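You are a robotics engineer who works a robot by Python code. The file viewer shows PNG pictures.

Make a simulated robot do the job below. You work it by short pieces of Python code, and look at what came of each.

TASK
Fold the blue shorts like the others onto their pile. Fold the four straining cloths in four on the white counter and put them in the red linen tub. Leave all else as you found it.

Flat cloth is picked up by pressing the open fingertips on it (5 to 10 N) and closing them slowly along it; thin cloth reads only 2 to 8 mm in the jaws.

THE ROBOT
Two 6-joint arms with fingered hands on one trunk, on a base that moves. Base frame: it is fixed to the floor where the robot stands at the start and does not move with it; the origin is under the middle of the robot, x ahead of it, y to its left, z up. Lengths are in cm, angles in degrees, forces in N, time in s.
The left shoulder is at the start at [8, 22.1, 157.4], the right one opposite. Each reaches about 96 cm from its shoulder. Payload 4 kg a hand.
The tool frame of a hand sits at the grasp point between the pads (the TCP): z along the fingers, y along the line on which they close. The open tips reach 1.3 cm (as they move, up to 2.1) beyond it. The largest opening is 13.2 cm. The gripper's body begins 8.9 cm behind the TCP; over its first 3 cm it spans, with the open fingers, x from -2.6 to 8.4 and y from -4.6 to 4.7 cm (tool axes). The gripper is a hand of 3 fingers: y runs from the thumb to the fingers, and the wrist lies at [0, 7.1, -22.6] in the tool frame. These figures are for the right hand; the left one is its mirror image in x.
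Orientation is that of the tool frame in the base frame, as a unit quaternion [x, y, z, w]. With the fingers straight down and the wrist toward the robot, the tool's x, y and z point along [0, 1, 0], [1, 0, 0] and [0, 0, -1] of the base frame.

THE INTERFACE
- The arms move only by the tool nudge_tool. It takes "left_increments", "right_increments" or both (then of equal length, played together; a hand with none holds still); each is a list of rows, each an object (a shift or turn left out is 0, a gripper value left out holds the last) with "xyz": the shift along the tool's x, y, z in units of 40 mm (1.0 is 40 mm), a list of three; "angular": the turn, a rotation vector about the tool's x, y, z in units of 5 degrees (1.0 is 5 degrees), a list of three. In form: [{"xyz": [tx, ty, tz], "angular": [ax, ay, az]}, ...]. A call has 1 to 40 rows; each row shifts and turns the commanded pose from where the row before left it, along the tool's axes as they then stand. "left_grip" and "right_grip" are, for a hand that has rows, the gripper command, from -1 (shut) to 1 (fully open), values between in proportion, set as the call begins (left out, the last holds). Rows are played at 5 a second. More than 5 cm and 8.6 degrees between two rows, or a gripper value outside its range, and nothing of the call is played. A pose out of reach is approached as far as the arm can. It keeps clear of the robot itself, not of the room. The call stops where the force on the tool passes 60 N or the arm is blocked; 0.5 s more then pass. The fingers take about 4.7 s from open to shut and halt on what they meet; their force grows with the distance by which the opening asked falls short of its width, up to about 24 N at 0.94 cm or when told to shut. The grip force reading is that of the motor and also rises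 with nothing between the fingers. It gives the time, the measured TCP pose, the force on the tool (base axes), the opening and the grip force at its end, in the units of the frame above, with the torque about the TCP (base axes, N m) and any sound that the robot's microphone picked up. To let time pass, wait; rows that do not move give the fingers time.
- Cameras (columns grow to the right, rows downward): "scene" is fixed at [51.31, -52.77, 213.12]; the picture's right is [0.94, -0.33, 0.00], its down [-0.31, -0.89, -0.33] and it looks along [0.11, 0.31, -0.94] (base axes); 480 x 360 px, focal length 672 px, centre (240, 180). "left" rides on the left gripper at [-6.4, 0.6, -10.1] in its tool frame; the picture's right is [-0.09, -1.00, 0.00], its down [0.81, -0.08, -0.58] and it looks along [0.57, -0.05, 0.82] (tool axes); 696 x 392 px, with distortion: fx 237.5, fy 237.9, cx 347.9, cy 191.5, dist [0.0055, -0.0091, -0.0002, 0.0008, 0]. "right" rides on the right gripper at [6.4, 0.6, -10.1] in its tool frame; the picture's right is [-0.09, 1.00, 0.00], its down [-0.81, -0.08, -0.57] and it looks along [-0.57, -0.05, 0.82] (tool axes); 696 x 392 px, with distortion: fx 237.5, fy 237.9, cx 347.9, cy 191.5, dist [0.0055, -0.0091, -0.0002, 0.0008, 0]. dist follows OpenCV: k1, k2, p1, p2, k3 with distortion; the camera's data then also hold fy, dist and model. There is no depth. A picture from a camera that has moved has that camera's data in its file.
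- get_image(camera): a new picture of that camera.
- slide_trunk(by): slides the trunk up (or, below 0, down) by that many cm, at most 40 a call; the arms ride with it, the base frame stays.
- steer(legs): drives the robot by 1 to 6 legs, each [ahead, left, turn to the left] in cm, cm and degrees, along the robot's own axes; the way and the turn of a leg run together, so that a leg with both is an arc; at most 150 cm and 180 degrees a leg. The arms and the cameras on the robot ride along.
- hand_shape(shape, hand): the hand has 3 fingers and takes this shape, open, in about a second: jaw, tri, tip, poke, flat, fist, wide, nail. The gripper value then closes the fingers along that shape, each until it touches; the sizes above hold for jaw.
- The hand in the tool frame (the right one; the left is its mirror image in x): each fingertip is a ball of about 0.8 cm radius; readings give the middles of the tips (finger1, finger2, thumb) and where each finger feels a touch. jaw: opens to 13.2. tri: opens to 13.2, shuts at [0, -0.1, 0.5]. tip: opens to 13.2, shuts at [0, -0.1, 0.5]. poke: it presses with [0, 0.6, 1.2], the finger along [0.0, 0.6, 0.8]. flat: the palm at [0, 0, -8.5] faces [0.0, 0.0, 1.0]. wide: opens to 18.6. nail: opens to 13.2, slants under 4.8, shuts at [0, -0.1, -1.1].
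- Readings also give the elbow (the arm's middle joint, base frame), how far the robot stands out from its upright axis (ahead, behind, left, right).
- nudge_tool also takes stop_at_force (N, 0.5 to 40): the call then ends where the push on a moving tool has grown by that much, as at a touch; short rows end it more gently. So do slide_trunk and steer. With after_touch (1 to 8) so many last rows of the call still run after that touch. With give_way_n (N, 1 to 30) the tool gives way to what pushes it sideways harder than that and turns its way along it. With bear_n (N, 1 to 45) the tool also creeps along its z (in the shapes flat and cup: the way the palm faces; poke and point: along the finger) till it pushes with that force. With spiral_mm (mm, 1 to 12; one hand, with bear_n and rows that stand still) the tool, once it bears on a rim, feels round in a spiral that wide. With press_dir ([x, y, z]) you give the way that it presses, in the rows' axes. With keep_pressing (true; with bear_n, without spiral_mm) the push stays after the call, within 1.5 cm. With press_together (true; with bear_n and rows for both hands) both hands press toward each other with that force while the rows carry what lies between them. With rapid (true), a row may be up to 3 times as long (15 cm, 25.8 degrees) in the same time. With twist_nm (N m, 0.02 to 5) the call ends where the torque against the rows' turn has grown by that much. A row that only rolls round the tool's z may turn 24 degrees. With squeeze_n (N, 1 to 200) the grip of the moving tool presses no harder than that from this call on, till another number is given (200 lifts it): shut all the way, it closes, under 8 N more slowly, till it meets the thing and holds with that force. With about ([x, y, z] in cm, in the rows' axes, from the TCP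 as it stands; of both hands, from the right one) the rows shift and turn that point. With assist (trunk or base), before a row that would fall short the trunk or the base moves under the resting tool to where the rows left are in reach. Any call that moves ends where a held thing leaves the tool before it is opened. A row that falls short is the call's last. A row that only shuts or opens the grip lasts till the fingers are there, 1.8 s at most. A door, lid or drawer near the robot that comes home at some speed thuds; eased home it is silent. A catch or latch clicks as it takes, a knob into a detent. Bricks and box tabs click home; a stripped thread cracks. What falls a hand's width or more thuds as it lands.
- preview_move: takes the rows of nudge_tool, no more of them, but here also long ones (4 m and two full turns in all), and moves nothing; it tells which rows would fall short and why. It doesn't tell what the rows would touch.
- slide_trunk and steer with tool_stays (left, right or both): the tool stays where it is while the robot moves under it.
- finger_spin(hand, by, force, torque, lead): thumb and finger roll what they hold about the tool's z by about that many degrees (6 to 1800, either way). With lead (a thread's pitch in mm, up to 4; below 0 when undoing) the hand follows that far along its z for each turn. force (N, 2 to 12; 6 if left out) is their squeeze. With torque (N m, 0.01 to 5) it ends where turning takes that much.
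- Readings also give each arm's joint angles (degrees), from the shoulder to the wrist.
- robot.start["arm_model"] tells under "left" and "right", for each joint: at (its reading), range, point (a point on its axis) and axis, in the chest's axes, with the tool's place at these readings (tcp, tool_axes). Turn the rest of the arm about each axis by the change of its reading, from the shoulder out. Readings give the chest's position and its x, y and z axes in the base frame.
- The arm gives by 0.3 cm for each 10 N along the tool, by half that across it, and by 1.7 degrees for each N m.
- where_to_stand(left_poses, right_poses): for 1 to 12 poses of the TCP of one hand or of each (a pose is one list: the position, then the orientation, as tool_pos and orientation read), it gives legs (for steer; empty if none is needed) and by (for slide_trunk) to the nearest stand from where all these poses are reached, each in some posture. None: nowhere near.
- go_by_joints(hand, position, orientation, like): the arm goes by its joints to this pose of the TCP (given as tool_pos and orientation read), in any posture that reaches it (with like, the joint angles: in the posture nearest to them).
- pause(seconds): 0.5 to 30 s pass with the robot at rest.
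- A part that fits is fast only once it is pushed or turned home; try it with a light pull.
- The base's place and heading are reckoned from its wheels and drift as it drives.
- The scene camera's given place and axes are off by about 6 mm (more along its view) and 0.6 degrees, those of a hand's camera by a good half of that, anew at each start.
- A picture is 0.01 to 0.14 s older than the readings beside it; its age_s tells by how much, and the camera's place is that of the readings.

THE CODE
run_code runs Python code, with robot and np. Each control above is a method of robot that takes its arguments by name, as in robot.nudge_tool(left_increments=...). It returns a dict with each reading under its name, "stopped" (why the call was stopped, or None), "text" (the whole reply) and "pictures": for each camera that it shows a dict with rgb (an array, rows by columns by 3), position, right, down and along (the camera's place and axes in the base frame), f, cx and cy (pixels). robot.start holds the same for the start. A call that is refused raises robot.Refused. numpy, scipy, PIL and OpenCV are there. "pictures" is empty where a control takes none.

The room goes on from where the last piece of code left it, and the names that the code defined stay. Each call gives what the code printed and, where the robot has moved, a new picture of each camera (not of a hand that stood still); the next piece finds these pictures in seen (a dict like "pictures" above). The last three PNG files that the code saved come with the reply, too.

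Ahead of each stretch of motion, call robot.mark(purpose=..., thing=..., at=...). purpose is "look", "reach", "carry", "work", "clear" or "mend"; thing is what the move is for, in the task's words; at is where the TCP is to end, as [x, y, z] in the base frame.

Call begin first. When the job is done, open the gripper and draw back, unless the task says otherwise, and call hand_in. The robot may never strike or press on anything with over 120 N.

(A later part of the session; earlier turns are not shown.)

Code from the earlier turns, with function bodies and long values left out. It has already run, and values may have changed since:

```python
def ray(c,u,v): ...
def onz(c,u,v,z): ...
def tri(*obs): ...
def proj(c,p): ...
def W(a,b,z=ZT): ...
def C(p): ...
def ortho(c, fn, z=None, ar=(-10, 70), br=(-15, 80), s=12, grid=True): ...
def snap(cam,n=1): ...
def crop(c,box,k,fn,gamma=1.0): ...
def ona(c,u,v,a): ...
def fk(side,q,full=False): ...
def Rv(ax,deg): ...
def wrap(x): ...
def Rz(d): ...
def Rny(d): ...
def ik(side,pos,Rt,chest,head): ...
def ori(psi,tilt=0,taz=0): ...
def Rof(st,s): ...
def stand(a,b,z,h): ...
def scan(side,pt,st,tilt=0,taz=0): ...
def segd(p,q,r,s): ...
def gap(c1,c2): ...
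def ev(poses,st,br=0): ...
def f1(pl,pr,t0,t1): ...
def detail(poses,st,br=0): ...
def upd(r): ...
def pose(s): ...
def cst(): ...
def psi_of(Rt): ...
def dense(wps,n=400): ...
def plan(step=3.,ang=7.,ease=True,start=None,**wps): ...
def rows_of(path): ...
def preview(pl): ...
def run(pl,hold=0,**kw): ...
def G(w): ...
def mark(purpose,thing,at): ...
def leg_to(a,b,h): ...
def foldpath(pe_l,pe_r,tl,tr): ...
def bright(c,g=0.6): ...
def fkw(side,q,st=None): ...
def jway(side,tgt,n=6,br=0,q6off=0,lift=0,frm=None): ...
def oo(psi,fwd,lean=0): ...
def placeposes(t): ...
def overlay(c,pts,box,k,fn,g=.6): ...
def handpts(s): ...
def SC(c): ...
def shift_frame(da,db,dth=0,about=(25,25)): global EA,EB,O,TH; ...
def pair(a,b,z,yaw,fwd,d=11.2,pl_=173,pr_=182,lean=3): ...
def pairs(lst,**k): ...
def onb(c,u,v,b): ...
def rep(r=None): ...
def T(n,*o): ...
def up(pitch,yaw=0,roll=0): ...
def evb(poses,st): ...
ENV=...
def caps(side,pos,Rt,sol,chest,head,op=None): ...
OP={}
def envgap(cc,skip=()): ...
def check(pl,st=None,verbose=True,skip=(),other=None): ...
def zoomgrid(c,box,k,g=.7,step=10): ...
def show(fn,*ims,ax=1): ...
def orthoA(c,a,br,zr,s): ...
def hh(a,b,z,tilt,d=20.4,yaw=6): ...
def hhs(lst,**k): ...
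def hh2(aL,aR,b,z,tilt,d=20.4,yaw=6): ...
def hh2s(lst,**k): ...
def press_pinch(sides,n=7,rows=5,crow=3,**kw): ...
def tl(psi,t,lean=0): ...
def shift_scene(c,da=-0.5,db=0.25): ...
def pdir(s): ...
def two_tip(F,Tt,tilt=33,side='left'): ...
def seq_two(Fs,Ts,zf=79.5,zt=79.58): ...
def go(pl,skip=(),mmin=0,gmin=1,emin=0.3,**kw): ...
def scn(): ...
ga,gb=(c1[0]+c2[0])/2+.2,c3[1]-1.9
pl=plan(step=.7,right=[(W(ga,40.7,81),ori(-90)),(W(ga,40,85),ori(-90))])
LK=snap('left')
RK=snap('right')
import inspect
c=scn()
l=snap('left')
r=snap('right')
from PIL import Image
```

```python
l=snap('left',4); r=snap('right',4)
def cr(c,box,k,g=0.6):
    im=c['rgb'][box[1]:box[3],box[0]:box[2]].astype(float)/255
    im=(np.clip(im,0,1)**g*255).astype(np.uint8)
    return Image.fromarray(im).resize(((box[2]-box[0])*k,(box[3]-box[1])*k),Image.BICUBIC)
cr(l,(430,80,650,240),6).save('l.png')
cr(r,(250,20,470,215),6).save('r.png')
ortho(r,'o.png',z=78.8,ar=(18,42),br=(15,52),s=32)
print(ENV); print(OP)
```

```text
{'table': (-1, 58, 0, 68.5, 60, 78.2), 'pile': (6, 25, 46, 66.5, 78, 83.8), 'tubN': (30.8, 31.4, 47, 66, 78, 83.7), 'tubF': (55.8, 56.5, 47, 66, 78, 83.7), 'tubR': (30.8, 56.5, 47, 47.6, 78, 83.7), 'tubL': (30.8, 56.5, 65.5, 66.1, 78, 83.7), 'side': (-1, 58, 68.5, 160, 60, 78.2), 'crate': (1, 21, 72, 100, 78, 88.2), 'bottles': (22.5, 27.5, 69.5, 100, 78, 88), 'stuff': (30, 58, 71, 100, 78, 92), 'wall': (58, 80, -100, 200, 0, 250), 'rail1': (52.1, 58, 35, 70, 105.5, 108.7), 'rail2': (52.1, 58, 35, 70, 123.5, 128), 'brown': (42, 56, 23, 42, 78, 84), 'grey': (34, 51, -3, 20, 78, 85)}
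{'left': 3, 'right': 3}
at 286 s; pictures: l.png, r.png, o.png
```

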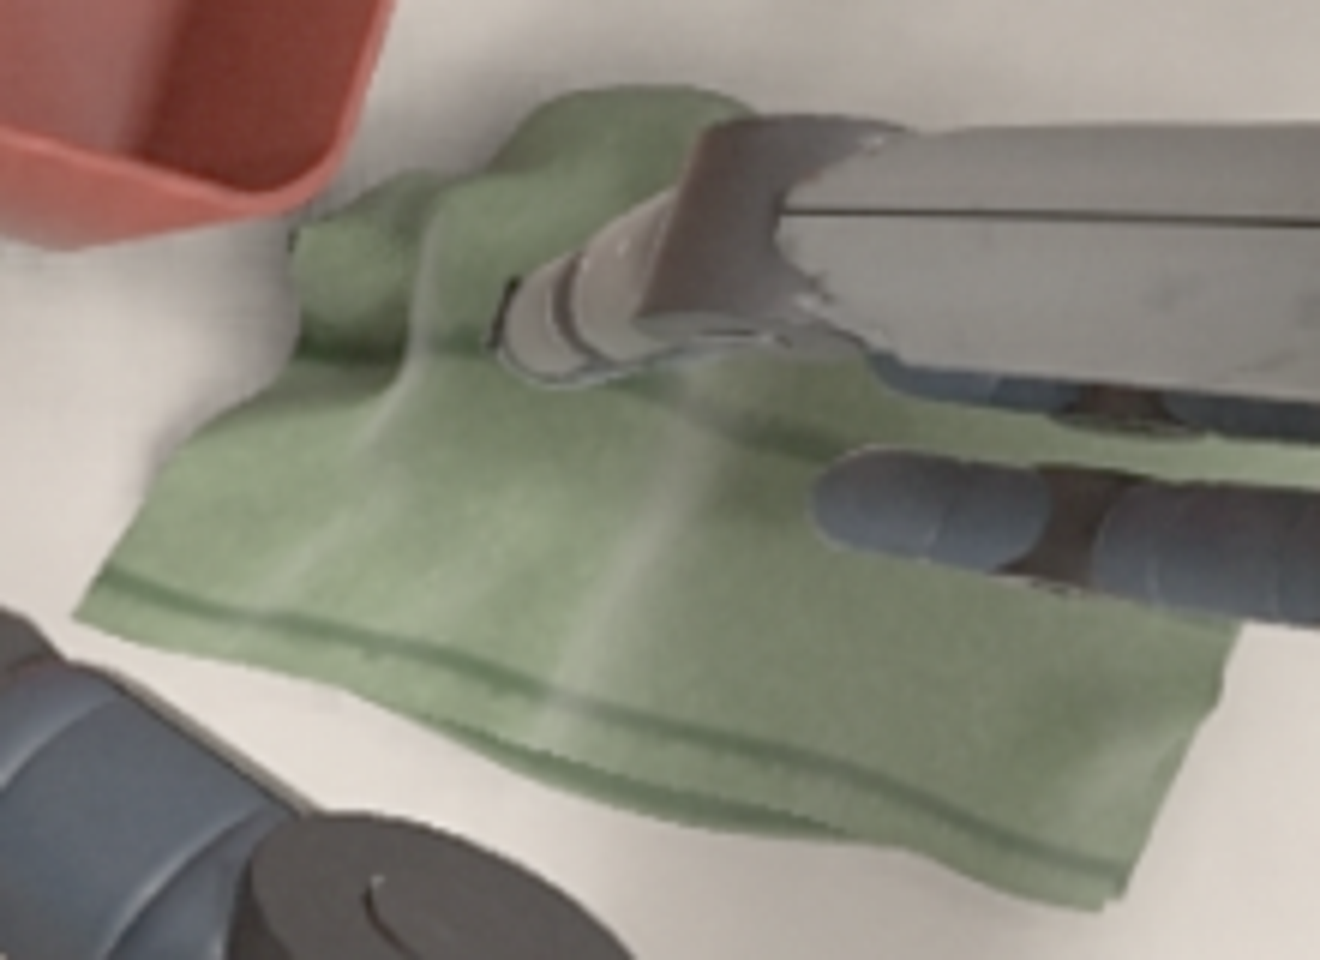

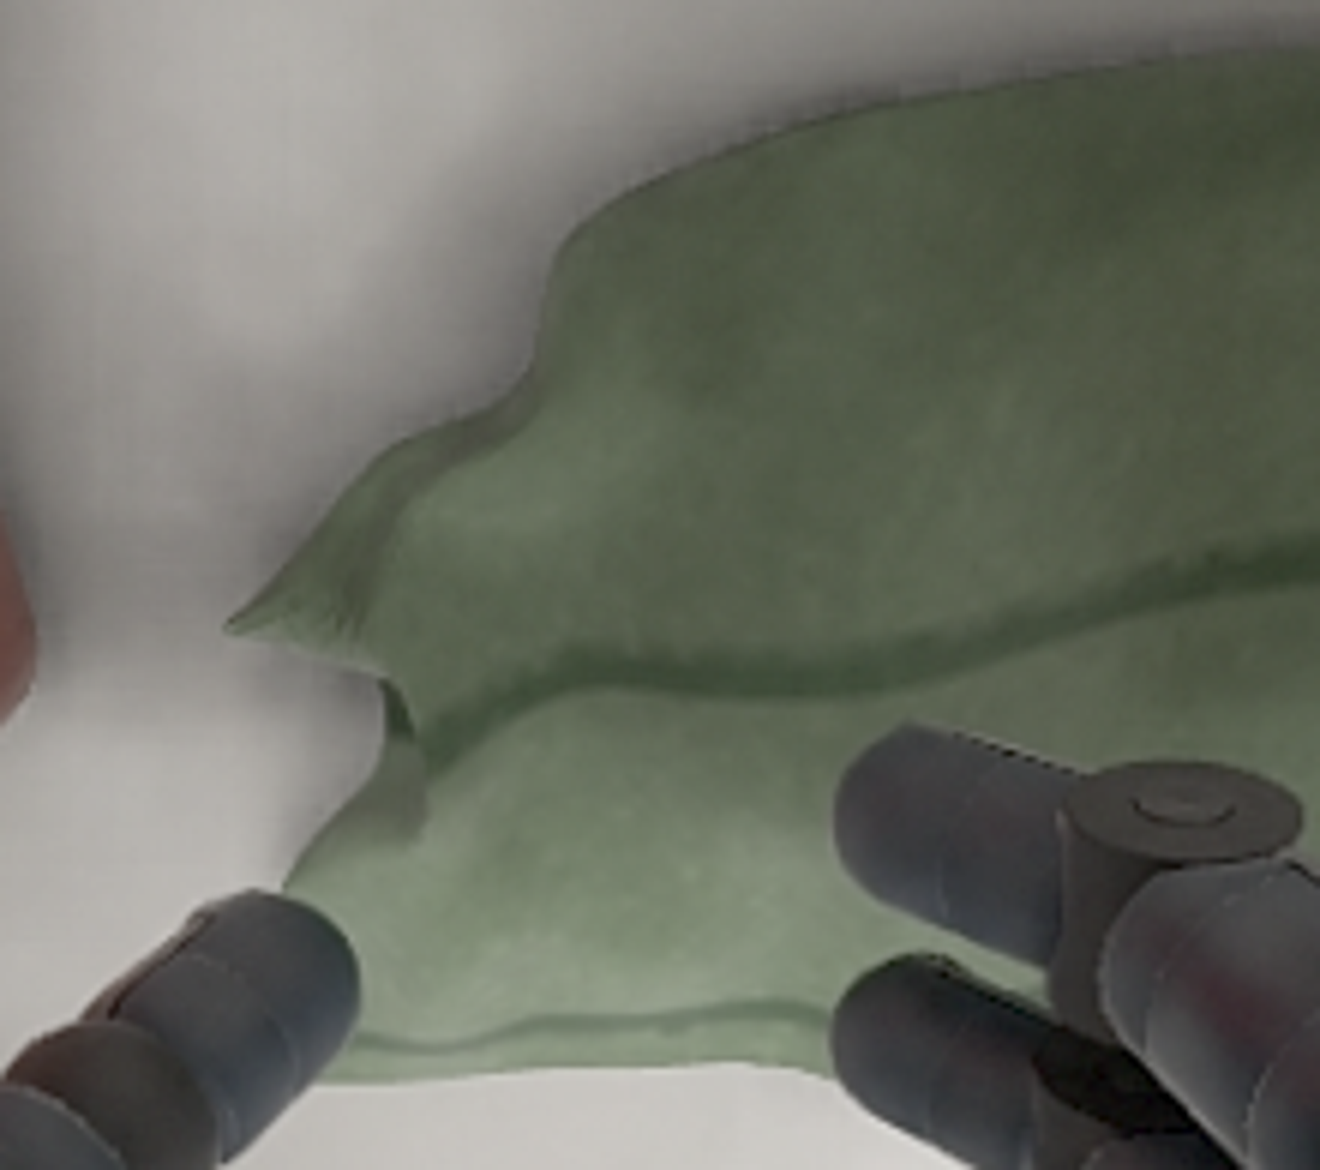

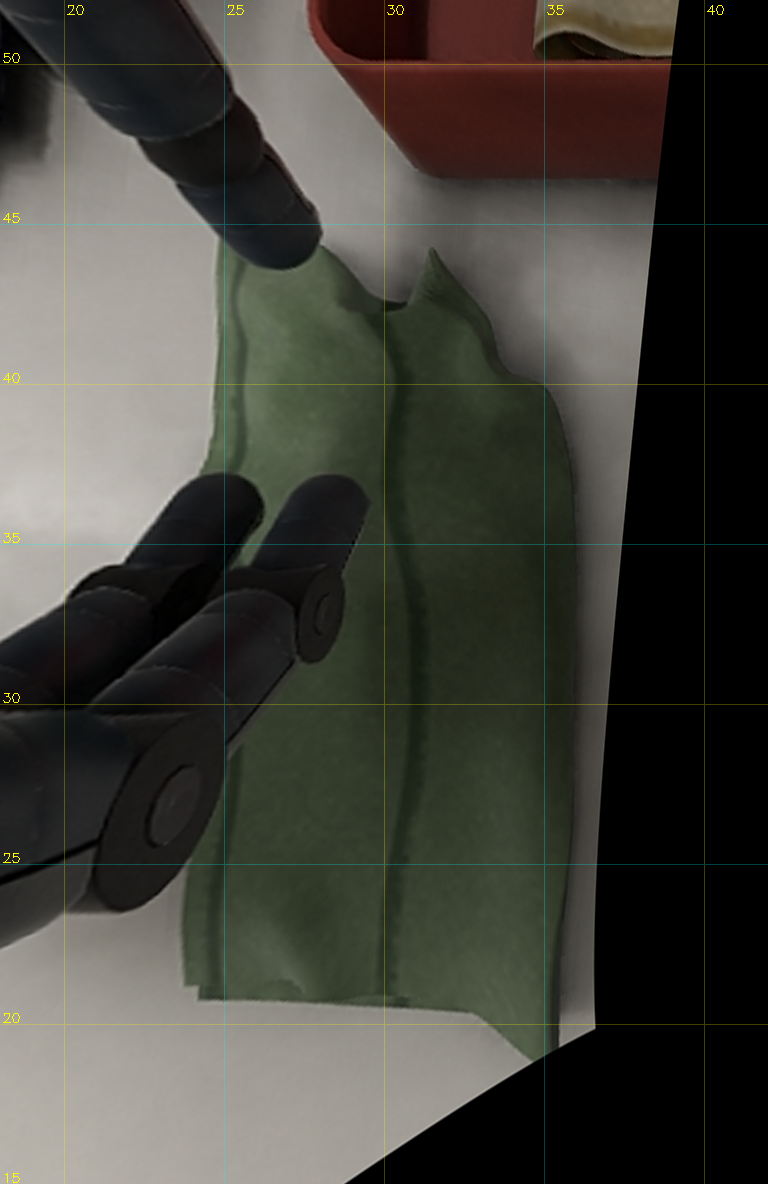

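```python
c=scn()
ortho(c,'o.png',z=78.6,ar=(18,42),br=(12,40),s=32)
R90=ori(-90)
ga,gb=29.8,24.0
pl=plan(right=[(W(30,33,85),R90),(W(ga,gb+1.5,83.3),R90),(W(ga,gb,80.4),R90)])
OP['right']=4.5
print(check(pl,skip=('table',)))
st={'right':(W(ga,gb,79.7),R90)}
pl2=plan(start=st,right=[(W(ga,gb,84),R90),(W(ga,21,95),R90),(W(ga,18,105),R90)])
print(check(pl2,skip=('table',)))
print(cst())
```

```text
rows 8 margin {'right': (18.5, 6, 'j5')} jump {'right': 3} gap (9.4, 0) unreach [] 
   env {'right': (1.7, 'grey', 4, 8)} qend {'right': [-4, 24, 0, 75, 40, -94, 99]}
(18.5, 9.4, [])
rows 11 margin {'right': (-8.1, 11, 'j5')} jump {'right': 3} gap (23.4, 3) unreach [] 
   env {'right': (1.7, 'grey', 4, 1)} qend {'right': [3, 37, 0, 96, 50, -123, 120]}
(-8.1, 23.4, [])
(array([ 17.  ,   3.74, 133.98]), -20.2)
at 286 s; pictures: o.png
```

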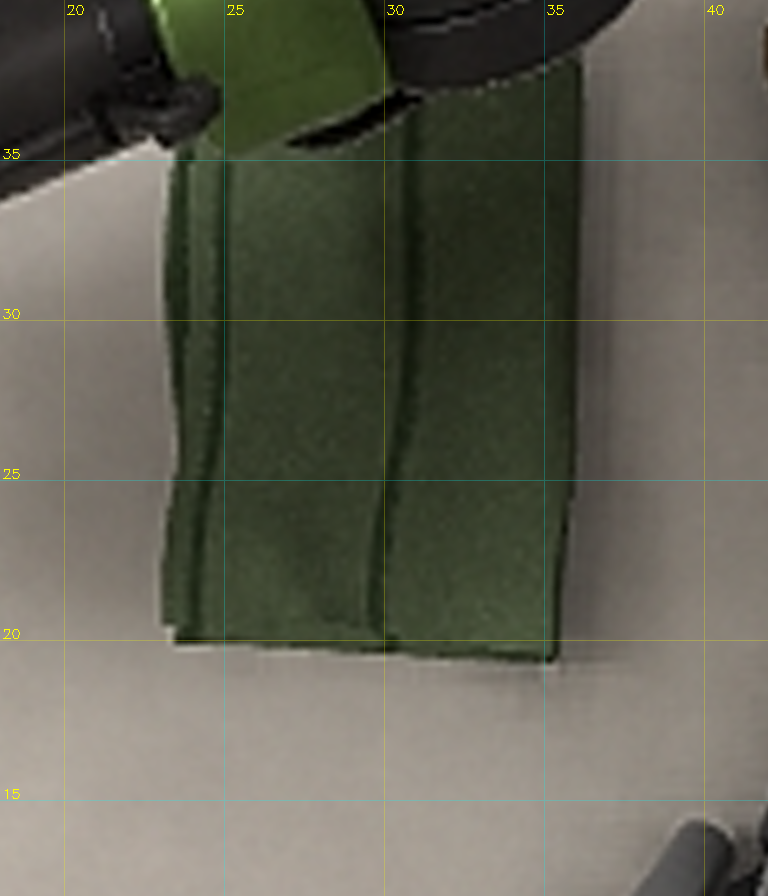

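```python
for lean in (-30,-15,0,15,30):
  for fwd in (0,12):
    pl2=plan(start=st,right=[(W(ga,gb,84),R90),(W(ga,21,95),oo(-90,fwd/2,lean/2)),(W(ga,18,105),oo(-90,fwd,lean))])
    print(lean,fwd,check(pl2,skip=('table',),verbose=False))
mark('reach','green straining cloth',W(ga,23.7,80.4))
pl=plan(right=[(W(30,33,85),R90),(W(ga,25.2,83.3),R90),(W(ga,23.7,80.4),R90)])
go(pl,skip=('table',),right_grip=G(4.5))
r=snap('right',3); l=snap('left',3)
ortho(r,'o.png',z=78.6,ar=(20,40),br=(12,40),s=32)
```

```text
-30 0 (-15.5, 23.3, [])
-30 12 (-8.6, 23.2, [])
-15 0 (-13.0, 23.4, [])
-15 12 (-7.0, 23.4, [])
0 0 (-8.1, 23.4, [])
0 12 (-3.0, 23.4, [])
15 0 (-2.2, 23.5, [])
15 12 (1.8, 23.5, [])
30 0 (3.4, 23.6, [])
30 12 (5.8, 23.5, [])
rows 8 margin {'right': (18.3, 6, 'j5')} jump {'right': 3} gap (9.4, 0) unreach [] 
   env {'right': (1.7, 'grey', 4, 8)} qend {'right': [-3, 24, 0, 75, 40, -94, 98]}
l C [24.02 58.01 92.02] psi 99 z [ 0.43 -0.   -0.91] F [-1.1  0.6 -0.1] w 3.04 gf 0.0 q [12.4, 3.7, 0.0, 118.9, 45.6, -96.3, 94.7]
r C [29.85 23.68 80.49] psi -90 z [ 0.  0. -1.] F [0.1 0.1 0.2] w 4.56 gf 0.1 q [-4.1, 23.8, 0.0, 75.8, 40.1, -94.7, 99.2]
t 287.7 chest [-30.86  35.1  133.98] head 0.1
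at 288 s; pictures: scene, right, o.png
```

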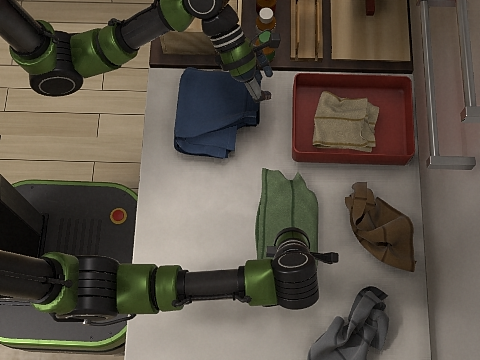

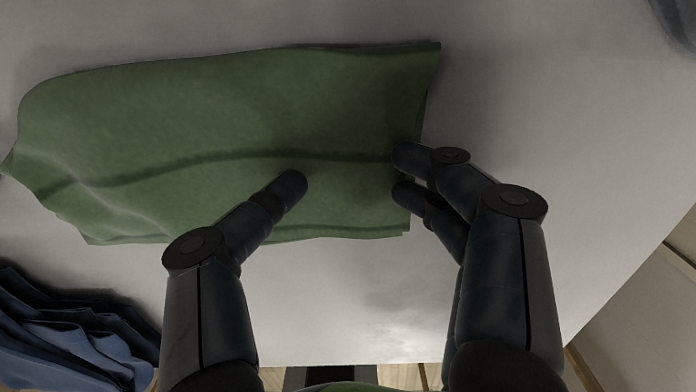

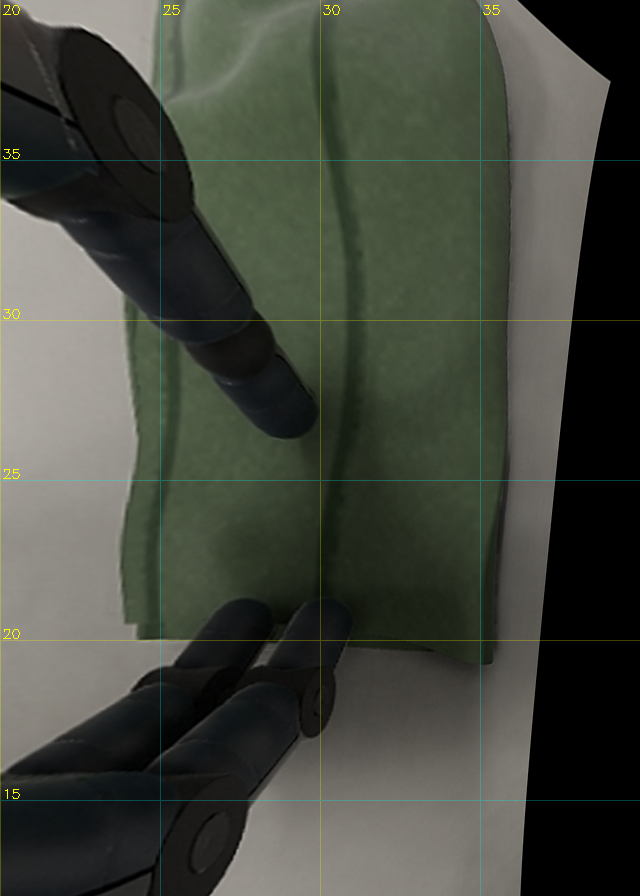

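```python
mark('work','green straining cloth',W(ga,23.7,85))
press_pinch(['right'],n=7,rows=4,crow=3,squeeze_n=14)
OP['right']=0.5
pl=plan(step=2.0,right=[(W(ga,23.7,85),R90)])
go(pl,skip=('table',))
l=snap('left',3)
cr(l,(430,60,696,260),5).save('l.png')
```

```text
l C [23.98 58.02 92.03] psi 99 z [ 0.43 -0.   -0.91] F [-1.   0.7 -0.1] w 3.04 gf 0.1 q [12.4, 3.7, 0.0, 118.9, 45.6, -96.2, 94.7]
r C [29.84 23.6  79.5 ] psi -90 z [ 0. -0. -1.] F [-0.7 -1.   4.6] w 4.56 gf 0.1 q [-4.1, 23.8, 0.0, 74.1, 39.8, -93.6, 97.9]
t 289.1 chest [-30.94  35.11 133.99] head 0.1
l C [23.97 58.03 91.99] psi 99 z [ 0.43 -0.   -0.91] F [-1.   0.7 -0.4] w 3.04 gf 0.0 q [12.4, 3.6, 0.0, 118.9, 45.6, -96.2, 94.6]
r C [29.89 23.71 79.45] psi -90 z [ 0.  0. -1.] F [0.1 0.8 6.4] w 0.0 gf 13.7 q [-4.1, 23.9, 0.0, 73.9, 40.0, -93.5, 97.7]
t 292.8 chest [-30.93  35.12 133.99] head 0.1
{'right': [[1.27, 0.24, 0.4], [-1.19, 0.23, 0.41], [0.04, -1.06, 0.36]]}
rows 5 margin {'right': (15.3, 5, 'j5')} jump {'right': 2} gap (24.5, 3) unreach [] 
   env {'right': (1.6, 'grey', 4, 1)} qend {'right': [-4, 25, 0, 81, 41, -100, 103]}
l C [23.99 58.01 91.98] psi 99 z [ 0.43 -0.   -0.91] F [-1.1  0.4 -0.2] w 3.04 gf 0.0 q [12.4, 3.6, 0.0, 118.9, 45.6, -96.2, 94.7]
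r C [29.71 23.65 84.69] psi -90 z [ 0. -0. -1.] F [-0.3 -0.   0.1] w 0.0 gf 14.3 q [-4.1, 24.3, 0.0, 82.1, 40.5, -99.8, 103.7]
t 294.2 chest [-30.87  35.1  133.98] head 0.1
at 294 s; pictures: scene, right, l.png
```

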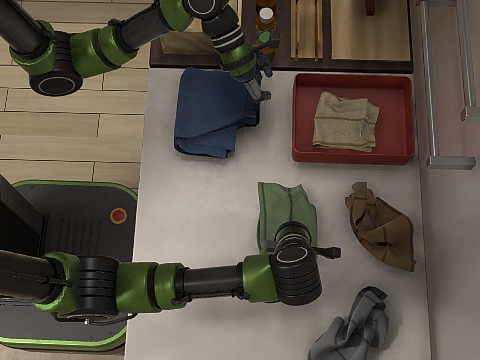

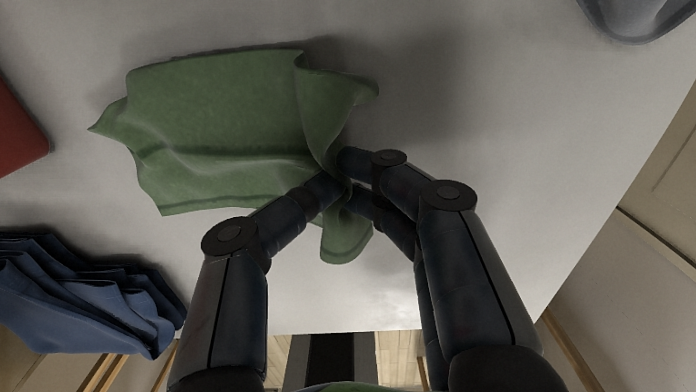

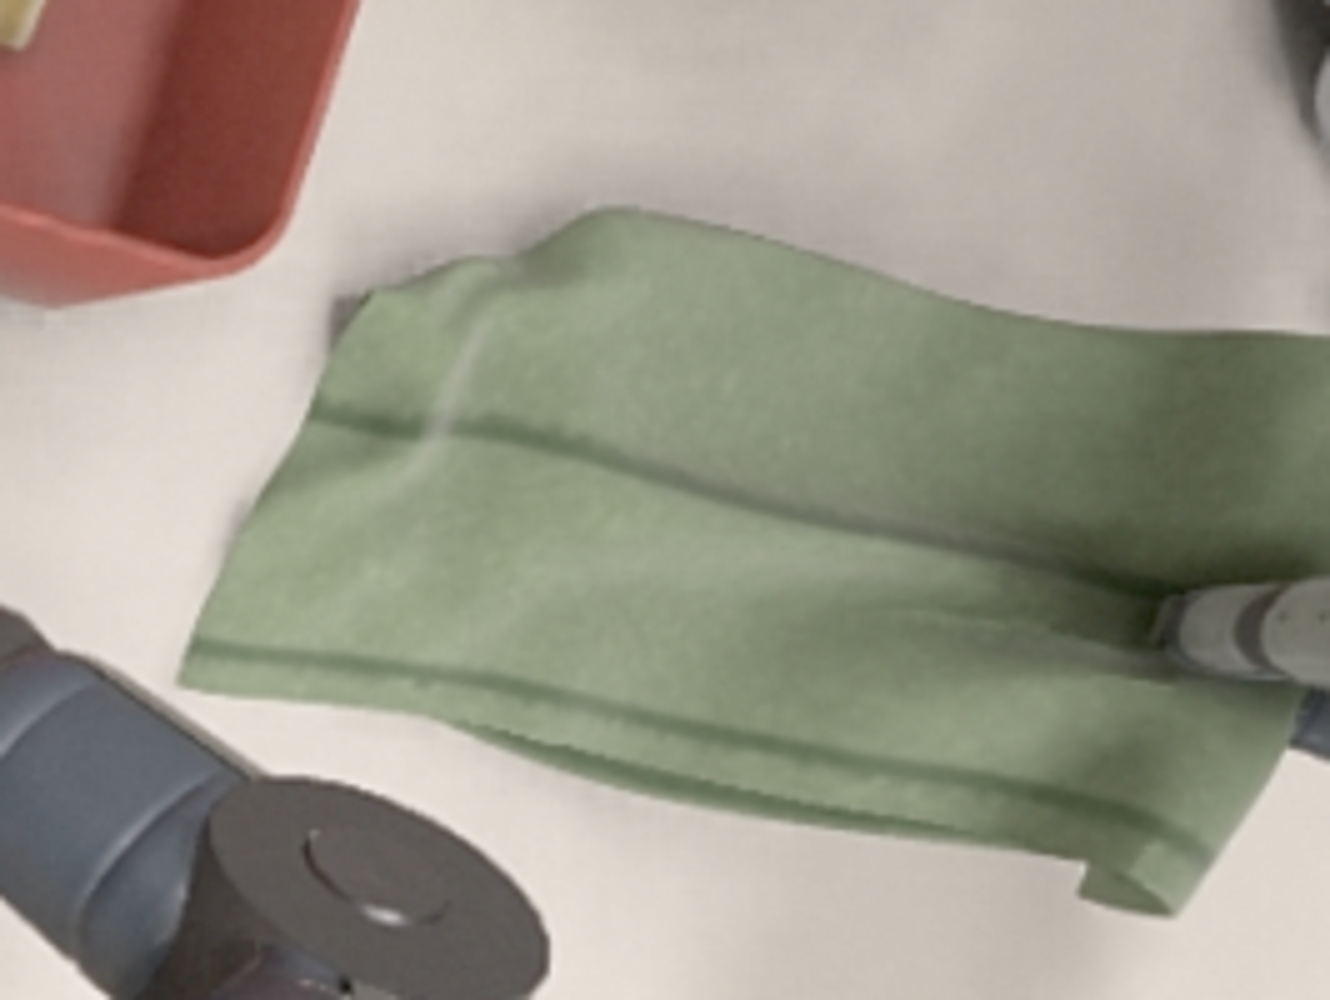

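```python
mark('work','green straining cloth',W(ga,18,104.5))
pl2=plan(step=2.5,right=[(W(ga,20,92),oo(-90,0,14)),(W(ga,18,104.5),oo(-90,0,30))])
go(pl2,skip=('table',),hold=2)
l=snap('left',3)
Image.fromarray(l['rgb']).resize((1392,784),Image.LANCZOS).save('l.png')
```

```text
rows 10 margin {'right': (3.4, 9, 'j5')} jump {'right': 5} gap (24.5, 0) unreach [] 
   env {'right': (2.6, 'grey', 5, 1)} qend {'right': [13, 33, 0, 90, 80, -111, 119]}
l C [23.99 57.97 91.98] psi 99 z [ 0.43 -0.   -0.91] F [-0.9  0.5 -0.2] w 3.04 gf 0.1 q [12.4, 3.6, 0.0, 119.0, 45.6, -96.2, 94.7]
r C [ 29.9   17.92 104.5 ] psi -90 z [-0.    0.5  -0.87] F [ 0.2  0.5 -1.1] w 0.0 gf 14.2 q [13.1, 33.4, 0.0, 90.3, 79.9, -111.6, 119.7]
t 297.6 chest [-30.85  35.05 133.98] head 0.1
at 298 s; pictures: scene, right, l.png
```

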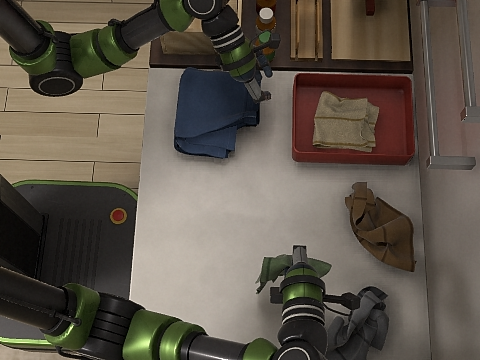

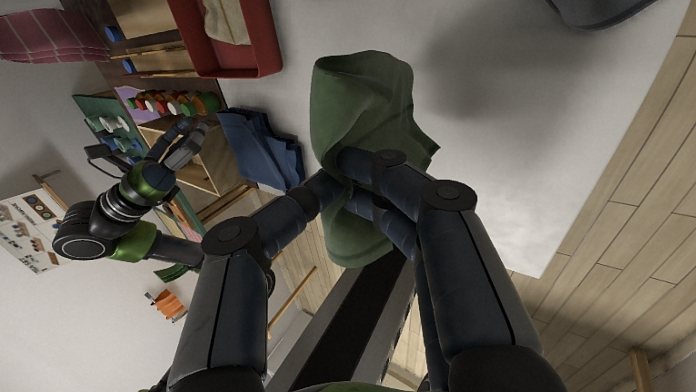

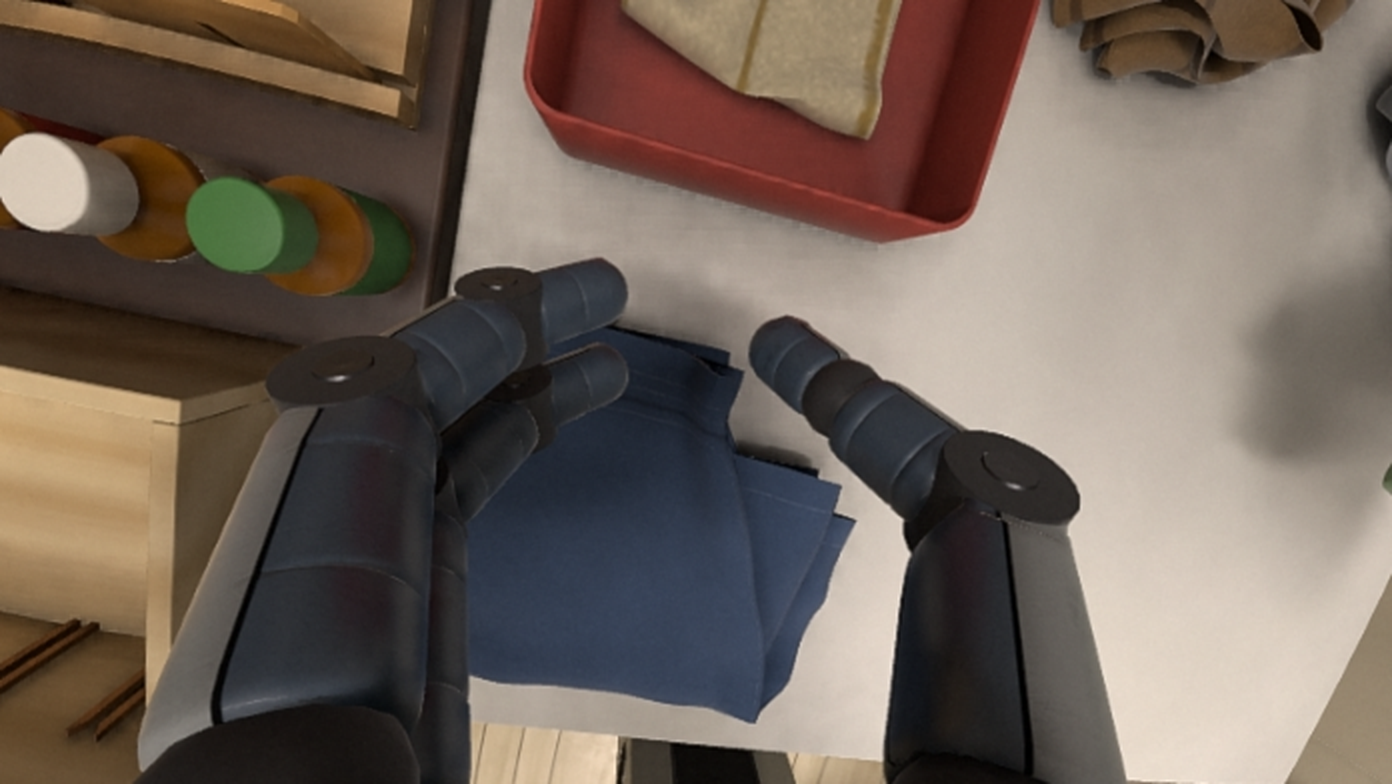

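```python
c=scn(); r=snap('right',4)
cr(c,(235,225,355,330),10).save('s.png')
cr(r,(280,30,470,290),5).save('r.png')
l=snap('left')
print(C(l['position']))
def viewpx(side,p,Rt,pts):
    sx=-1 if side=='left' else 1
    cp=p+Rt@np.array([6.4*sx,.6,-10.1])
    rt=Rt@np.array([-.09,sx*1.,0]);dn=Rt@np.array([-.81*sx,-.08,-.575]);al=Rt@np.array([-.57*sx,-.05,.82])
    return [(int(348+237.5*((q-cp)@rt)/((q-cp)@al)),int(191+237.5*((q-cp)@dn)/((q-cp)@al))) for q in pts]
pts=[W(24,18,80),W(36,18,80),W(24,18,103),W(36,18,103),W(30,35,78)]
for pos,psi,fw,le in [((24,58,92),99,25,0),((22,54,94),99,25,-25),((22,54,94),120,25,-25),((20,52,94),130,25,-30),((20,50,94),110,30,-35)]:
    Rt=oo(psi,fw,le);print(pos,psi,fw,le,viewpx('left',W(*pos),Rt,pts),check(plan(left=[(W(*pos),Rt)]),verbose=False) if pos[1]!=58 else '')
```

```text
[ 25.38  59.73 103.76]
(24, 58, 92) 99 25 0 [(654, 234), (698, 138), (1759, 533), (2435, 105), (537, 155)] 
(22, 54, 94) 99 25 -25 [(495, 146), (509, 70), (760, 161), (825, 5), (416, 97)] (14.3, 32.0, [])
(22, 54, 94) 120 25 -25 [(451, 186), (481, 126), (623, 256), (686, 162), (404, 120)] (19.9, 32.0, [])
(20, 52, 94) 130 25 -30 [(421, 174), (455, 118), (562, 248), (623, 170), (386, 98)] (18.0, 31.2, [])
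(20, 50, 94) 110 30 -35 [(431, 142), (443, 71), (623, 156), (661, 37), (360, 83)] (19.5, 29.9, [])
at 298 s; pictures: s.png, r.png
```

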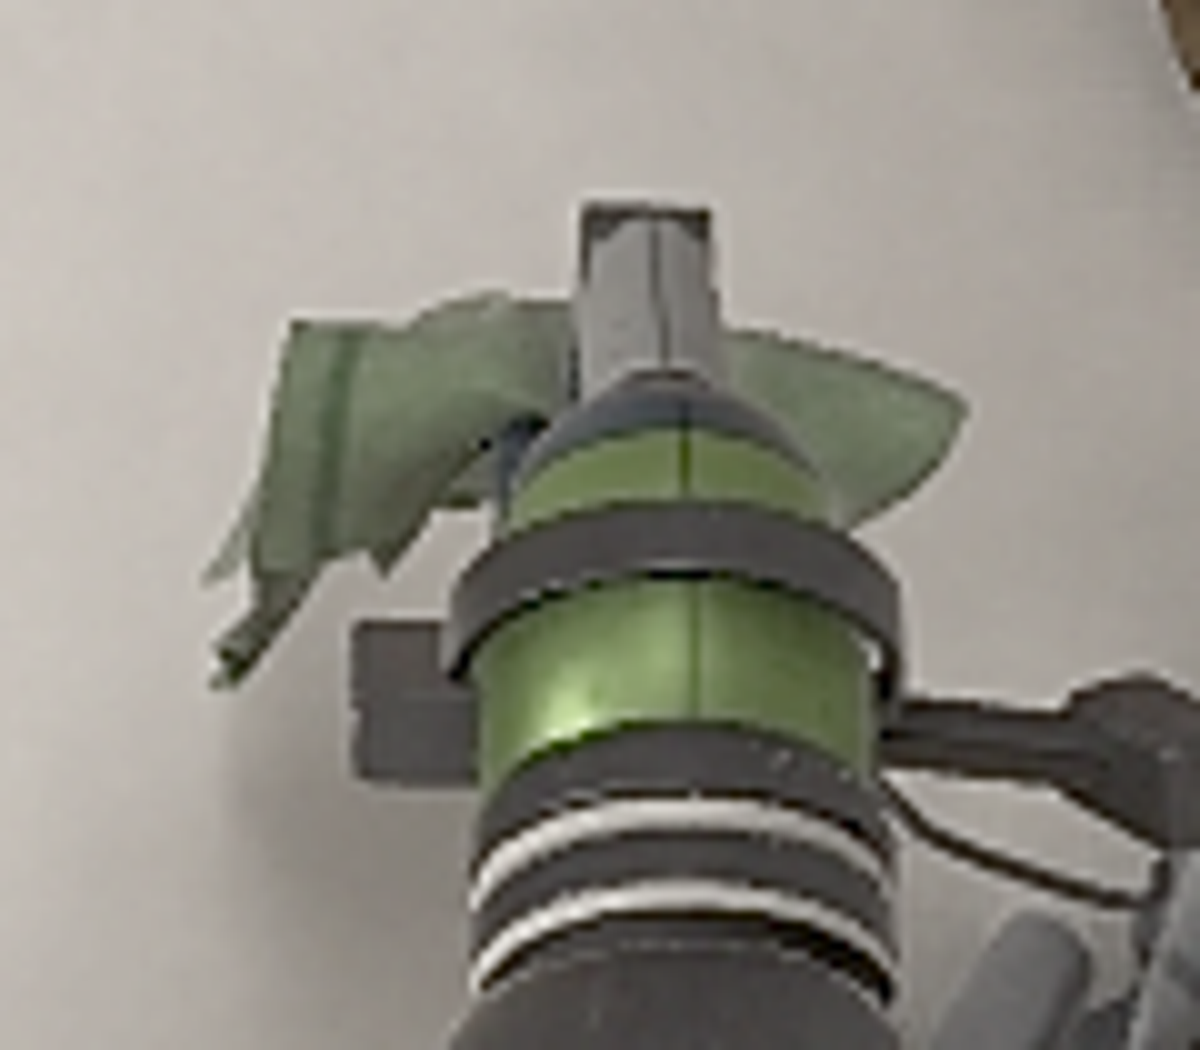

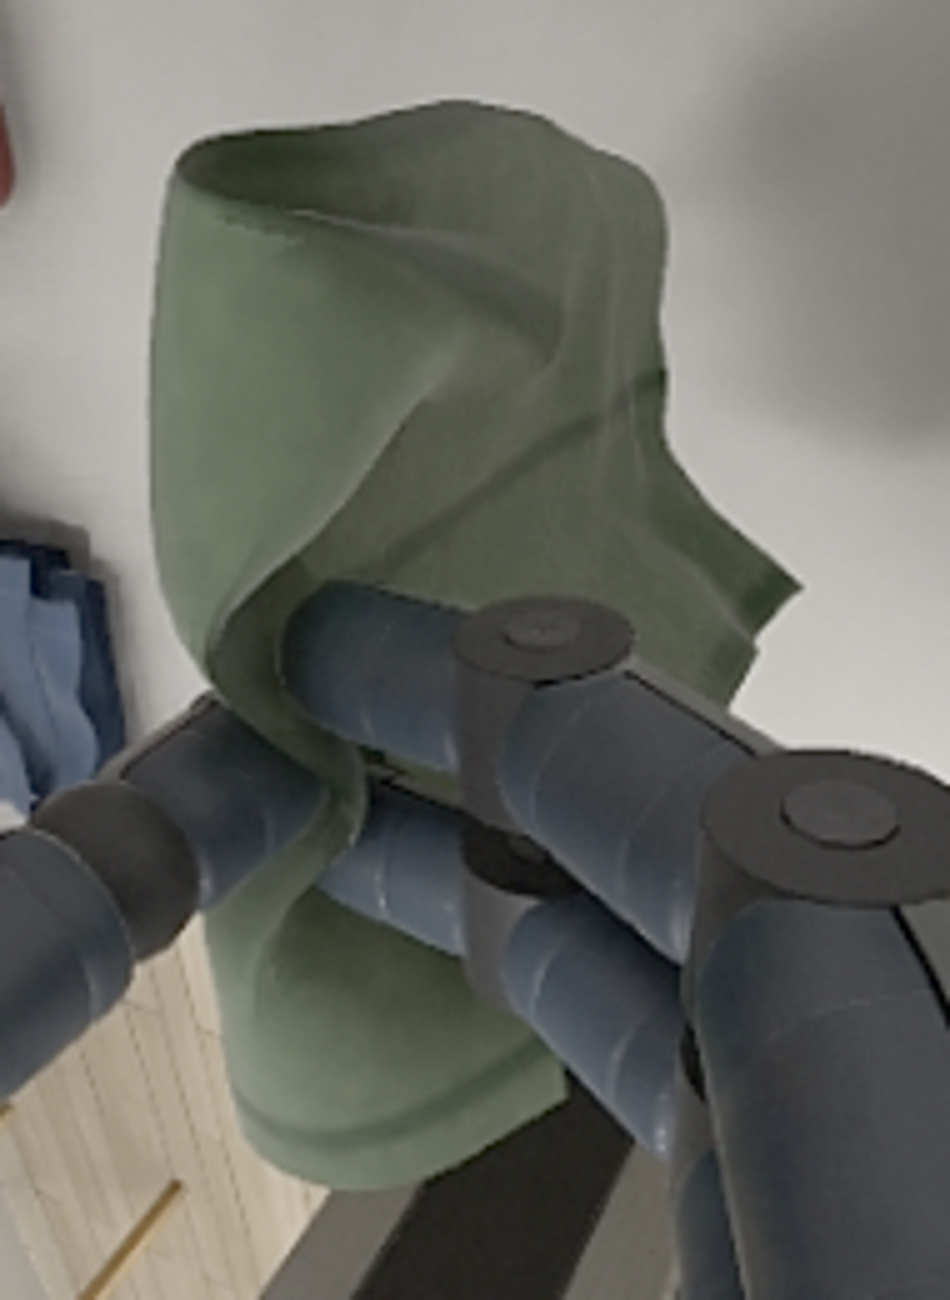

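```python
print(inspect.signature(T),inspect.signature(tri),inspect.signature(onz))
T('c1',(c,256.3,293.7),(r,440.3,147.5))
T('c1b',(c,255.3,283),(r,440.3,147.5))
T('c2',(c,256.3,293.7),(r,431,160))
for uv in [(440.3,147.5),(413,105),(412,68),(372,50)]:
    print(uv,[np.round(C(onz(r,*uv,z)),1) for z in (80,82,84)])
```

```text
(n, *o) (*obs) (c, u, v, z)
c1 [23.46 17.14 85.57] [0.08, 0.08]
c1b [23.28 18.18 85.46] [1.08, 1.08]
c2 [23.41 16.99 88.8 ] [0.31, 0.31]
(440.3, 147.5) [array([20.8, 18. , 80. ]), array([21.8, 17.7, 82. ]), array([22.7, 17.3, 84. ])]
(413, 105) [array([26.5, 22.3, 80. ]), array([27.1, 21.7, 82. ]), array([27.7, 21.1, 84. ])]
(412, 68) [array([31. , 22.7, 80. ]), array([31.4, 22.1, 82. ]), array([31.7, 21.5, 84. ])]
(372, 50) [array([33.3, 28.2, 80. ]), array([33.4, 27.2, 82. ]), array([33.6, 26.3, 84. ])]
at 298 s; pictures: none, as the robot has not moved
```

```python
mark('work','green straining cloth',W(ga,39,85.3))
pl=plan(step=2.2,right=[(W(ga,20.5,99),oo(-90,0,20)),(W(ga,26.5,94),oo(-90,0,7)),(W(ga,33,89.3),oo(-90,0,-5)),(W(ga,39,85.3),oo(-90,0,-12))])
go(pl,skip=('table',))
r=snap('right',3); l=snap('left',3)
ortho(r,'o.png',z=78.7,ar=(18,42),br=(15,48),s=30)
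cr(l,(430,60,696,260),5).save('l.png')
```

```text
rows 15 margin {'right': (3.5, 1, 'j5')} jump {'right': 5} gap (7.7, 15) unreach [] 
   env {'right': (4.4, 'tubR', 8, 15)} qend {'right': [-24, 33, 0, 69, 26, -90, 117]}
l C [24.   58.05 91.95] psi 99 z [ 0.43 -0.   -0.91] F [-1.   0.4 -0.1] w 3.04 gf 0.1 q [12.4, 3.6, 0.0, 118.9, 45.6, -96.2, 94.7]
r C [29.73 39.15 85.21] psi -90 z [ 0.   -0.21 -0.98] F [ 0.2 -1.   0.5] w 0.0 gf 13.6 q [-24.6, 33.1, 0.0, 70.3, 25.1, -90.7, 117.4]
t 301.5 chest [-30.85  35.17 133.98] head 0.1
at 302 s; pictures: scene, right, o.png, l.png
```

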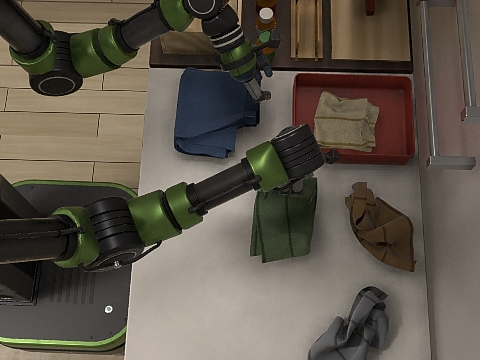

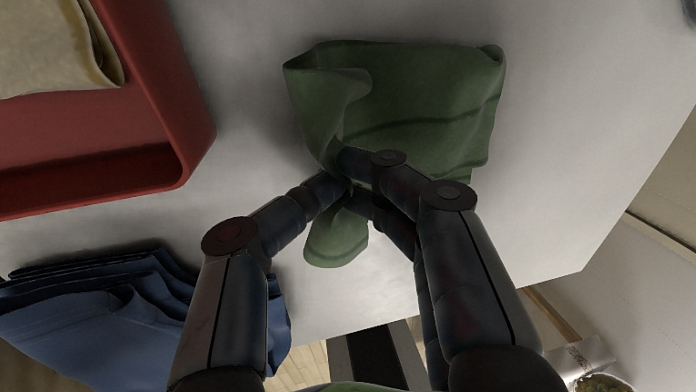

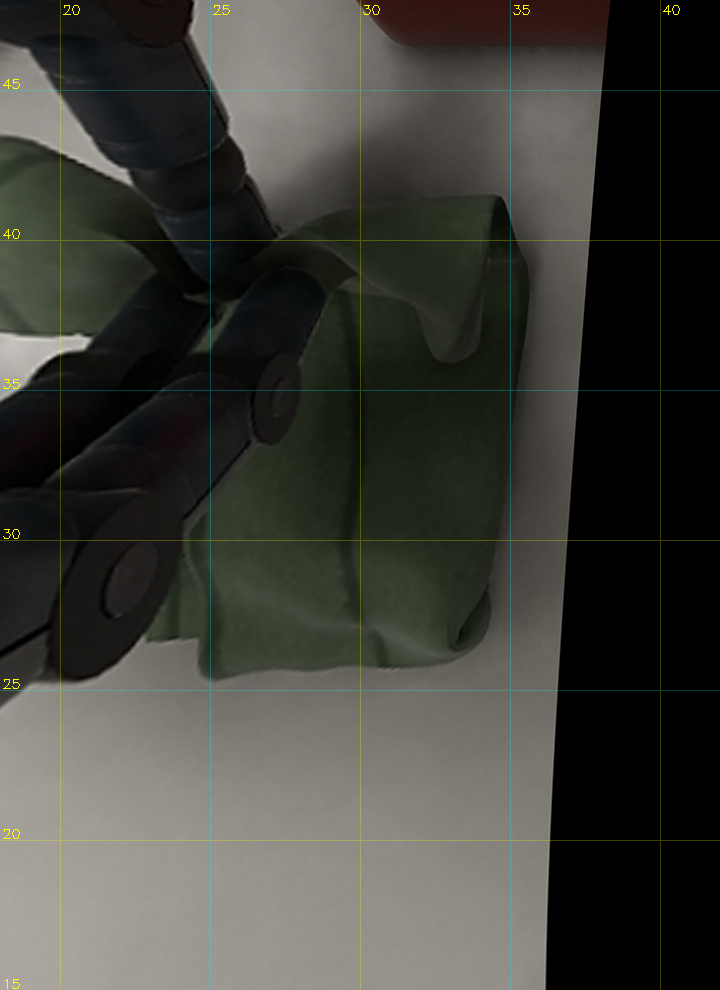

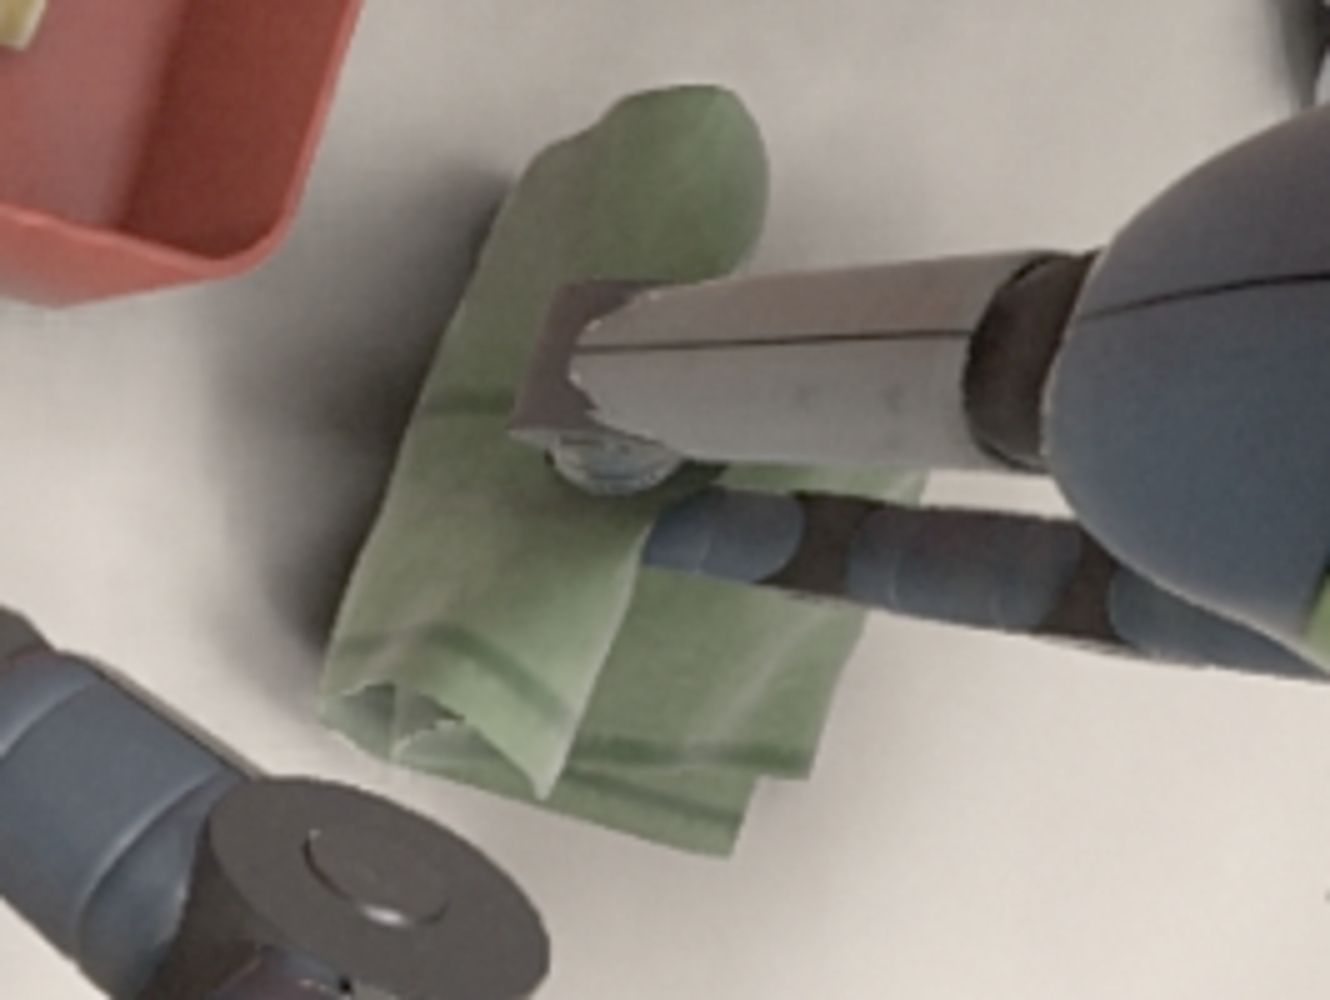

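```python
mark('work','green straining cloth',W(29.4,31.0,80.5))
pl=plan(step=1.8,right=[(W(29.7,36,85),oo(-90,0,-10)),(W(29.5,32.3,83.3),oo(-90,0,-5)),(W(29.4,31.0,81.9),oo(-90,0,0)),(W(29.4,31.0,80.7),oo(-90,0,0))])
go(pl,skip=('table',))
r=snap('right',3); l=snap('left',3)
ortho(r,'o.png',z=79.2,ar=(18,42),br=(15,48),s=30)
cr(l,(430,60,696,260),5).save('l.png')
```

```text
rows 8 margin {'right': (22.5, 4, 'j5')} jump {'right': 4} gap (7.6, 0) unreach [] 
   env {'right': (4.7, 'tubN', 8, 1)} qend {'right': [-11, 25, 0, 74, 39, -89, 104]}
l C [23.99 58.03 91.96] psi 99 z [ 0.43 -0.   -0.91] F [-1.1  0.6 -0.4] w 3.04 gf 0.0 q [12.4, 3.6, 0.0, 118.9, 45.6, -96.2, 94.6]
r C [29.49 31.02 80.73] psi -90 z [-0. -0. -1.] F [-0.2 -0.2  0.8] w 0.0 gf 13.9 q [-11.9, 25.0, 0.0, 74.3, 38.9, -89.6, 105.2]
t 303.6 chest [-30.87  35.14 133.98] head 0.1
at 304 s; pictures: scene, right, o.png, l.png
```

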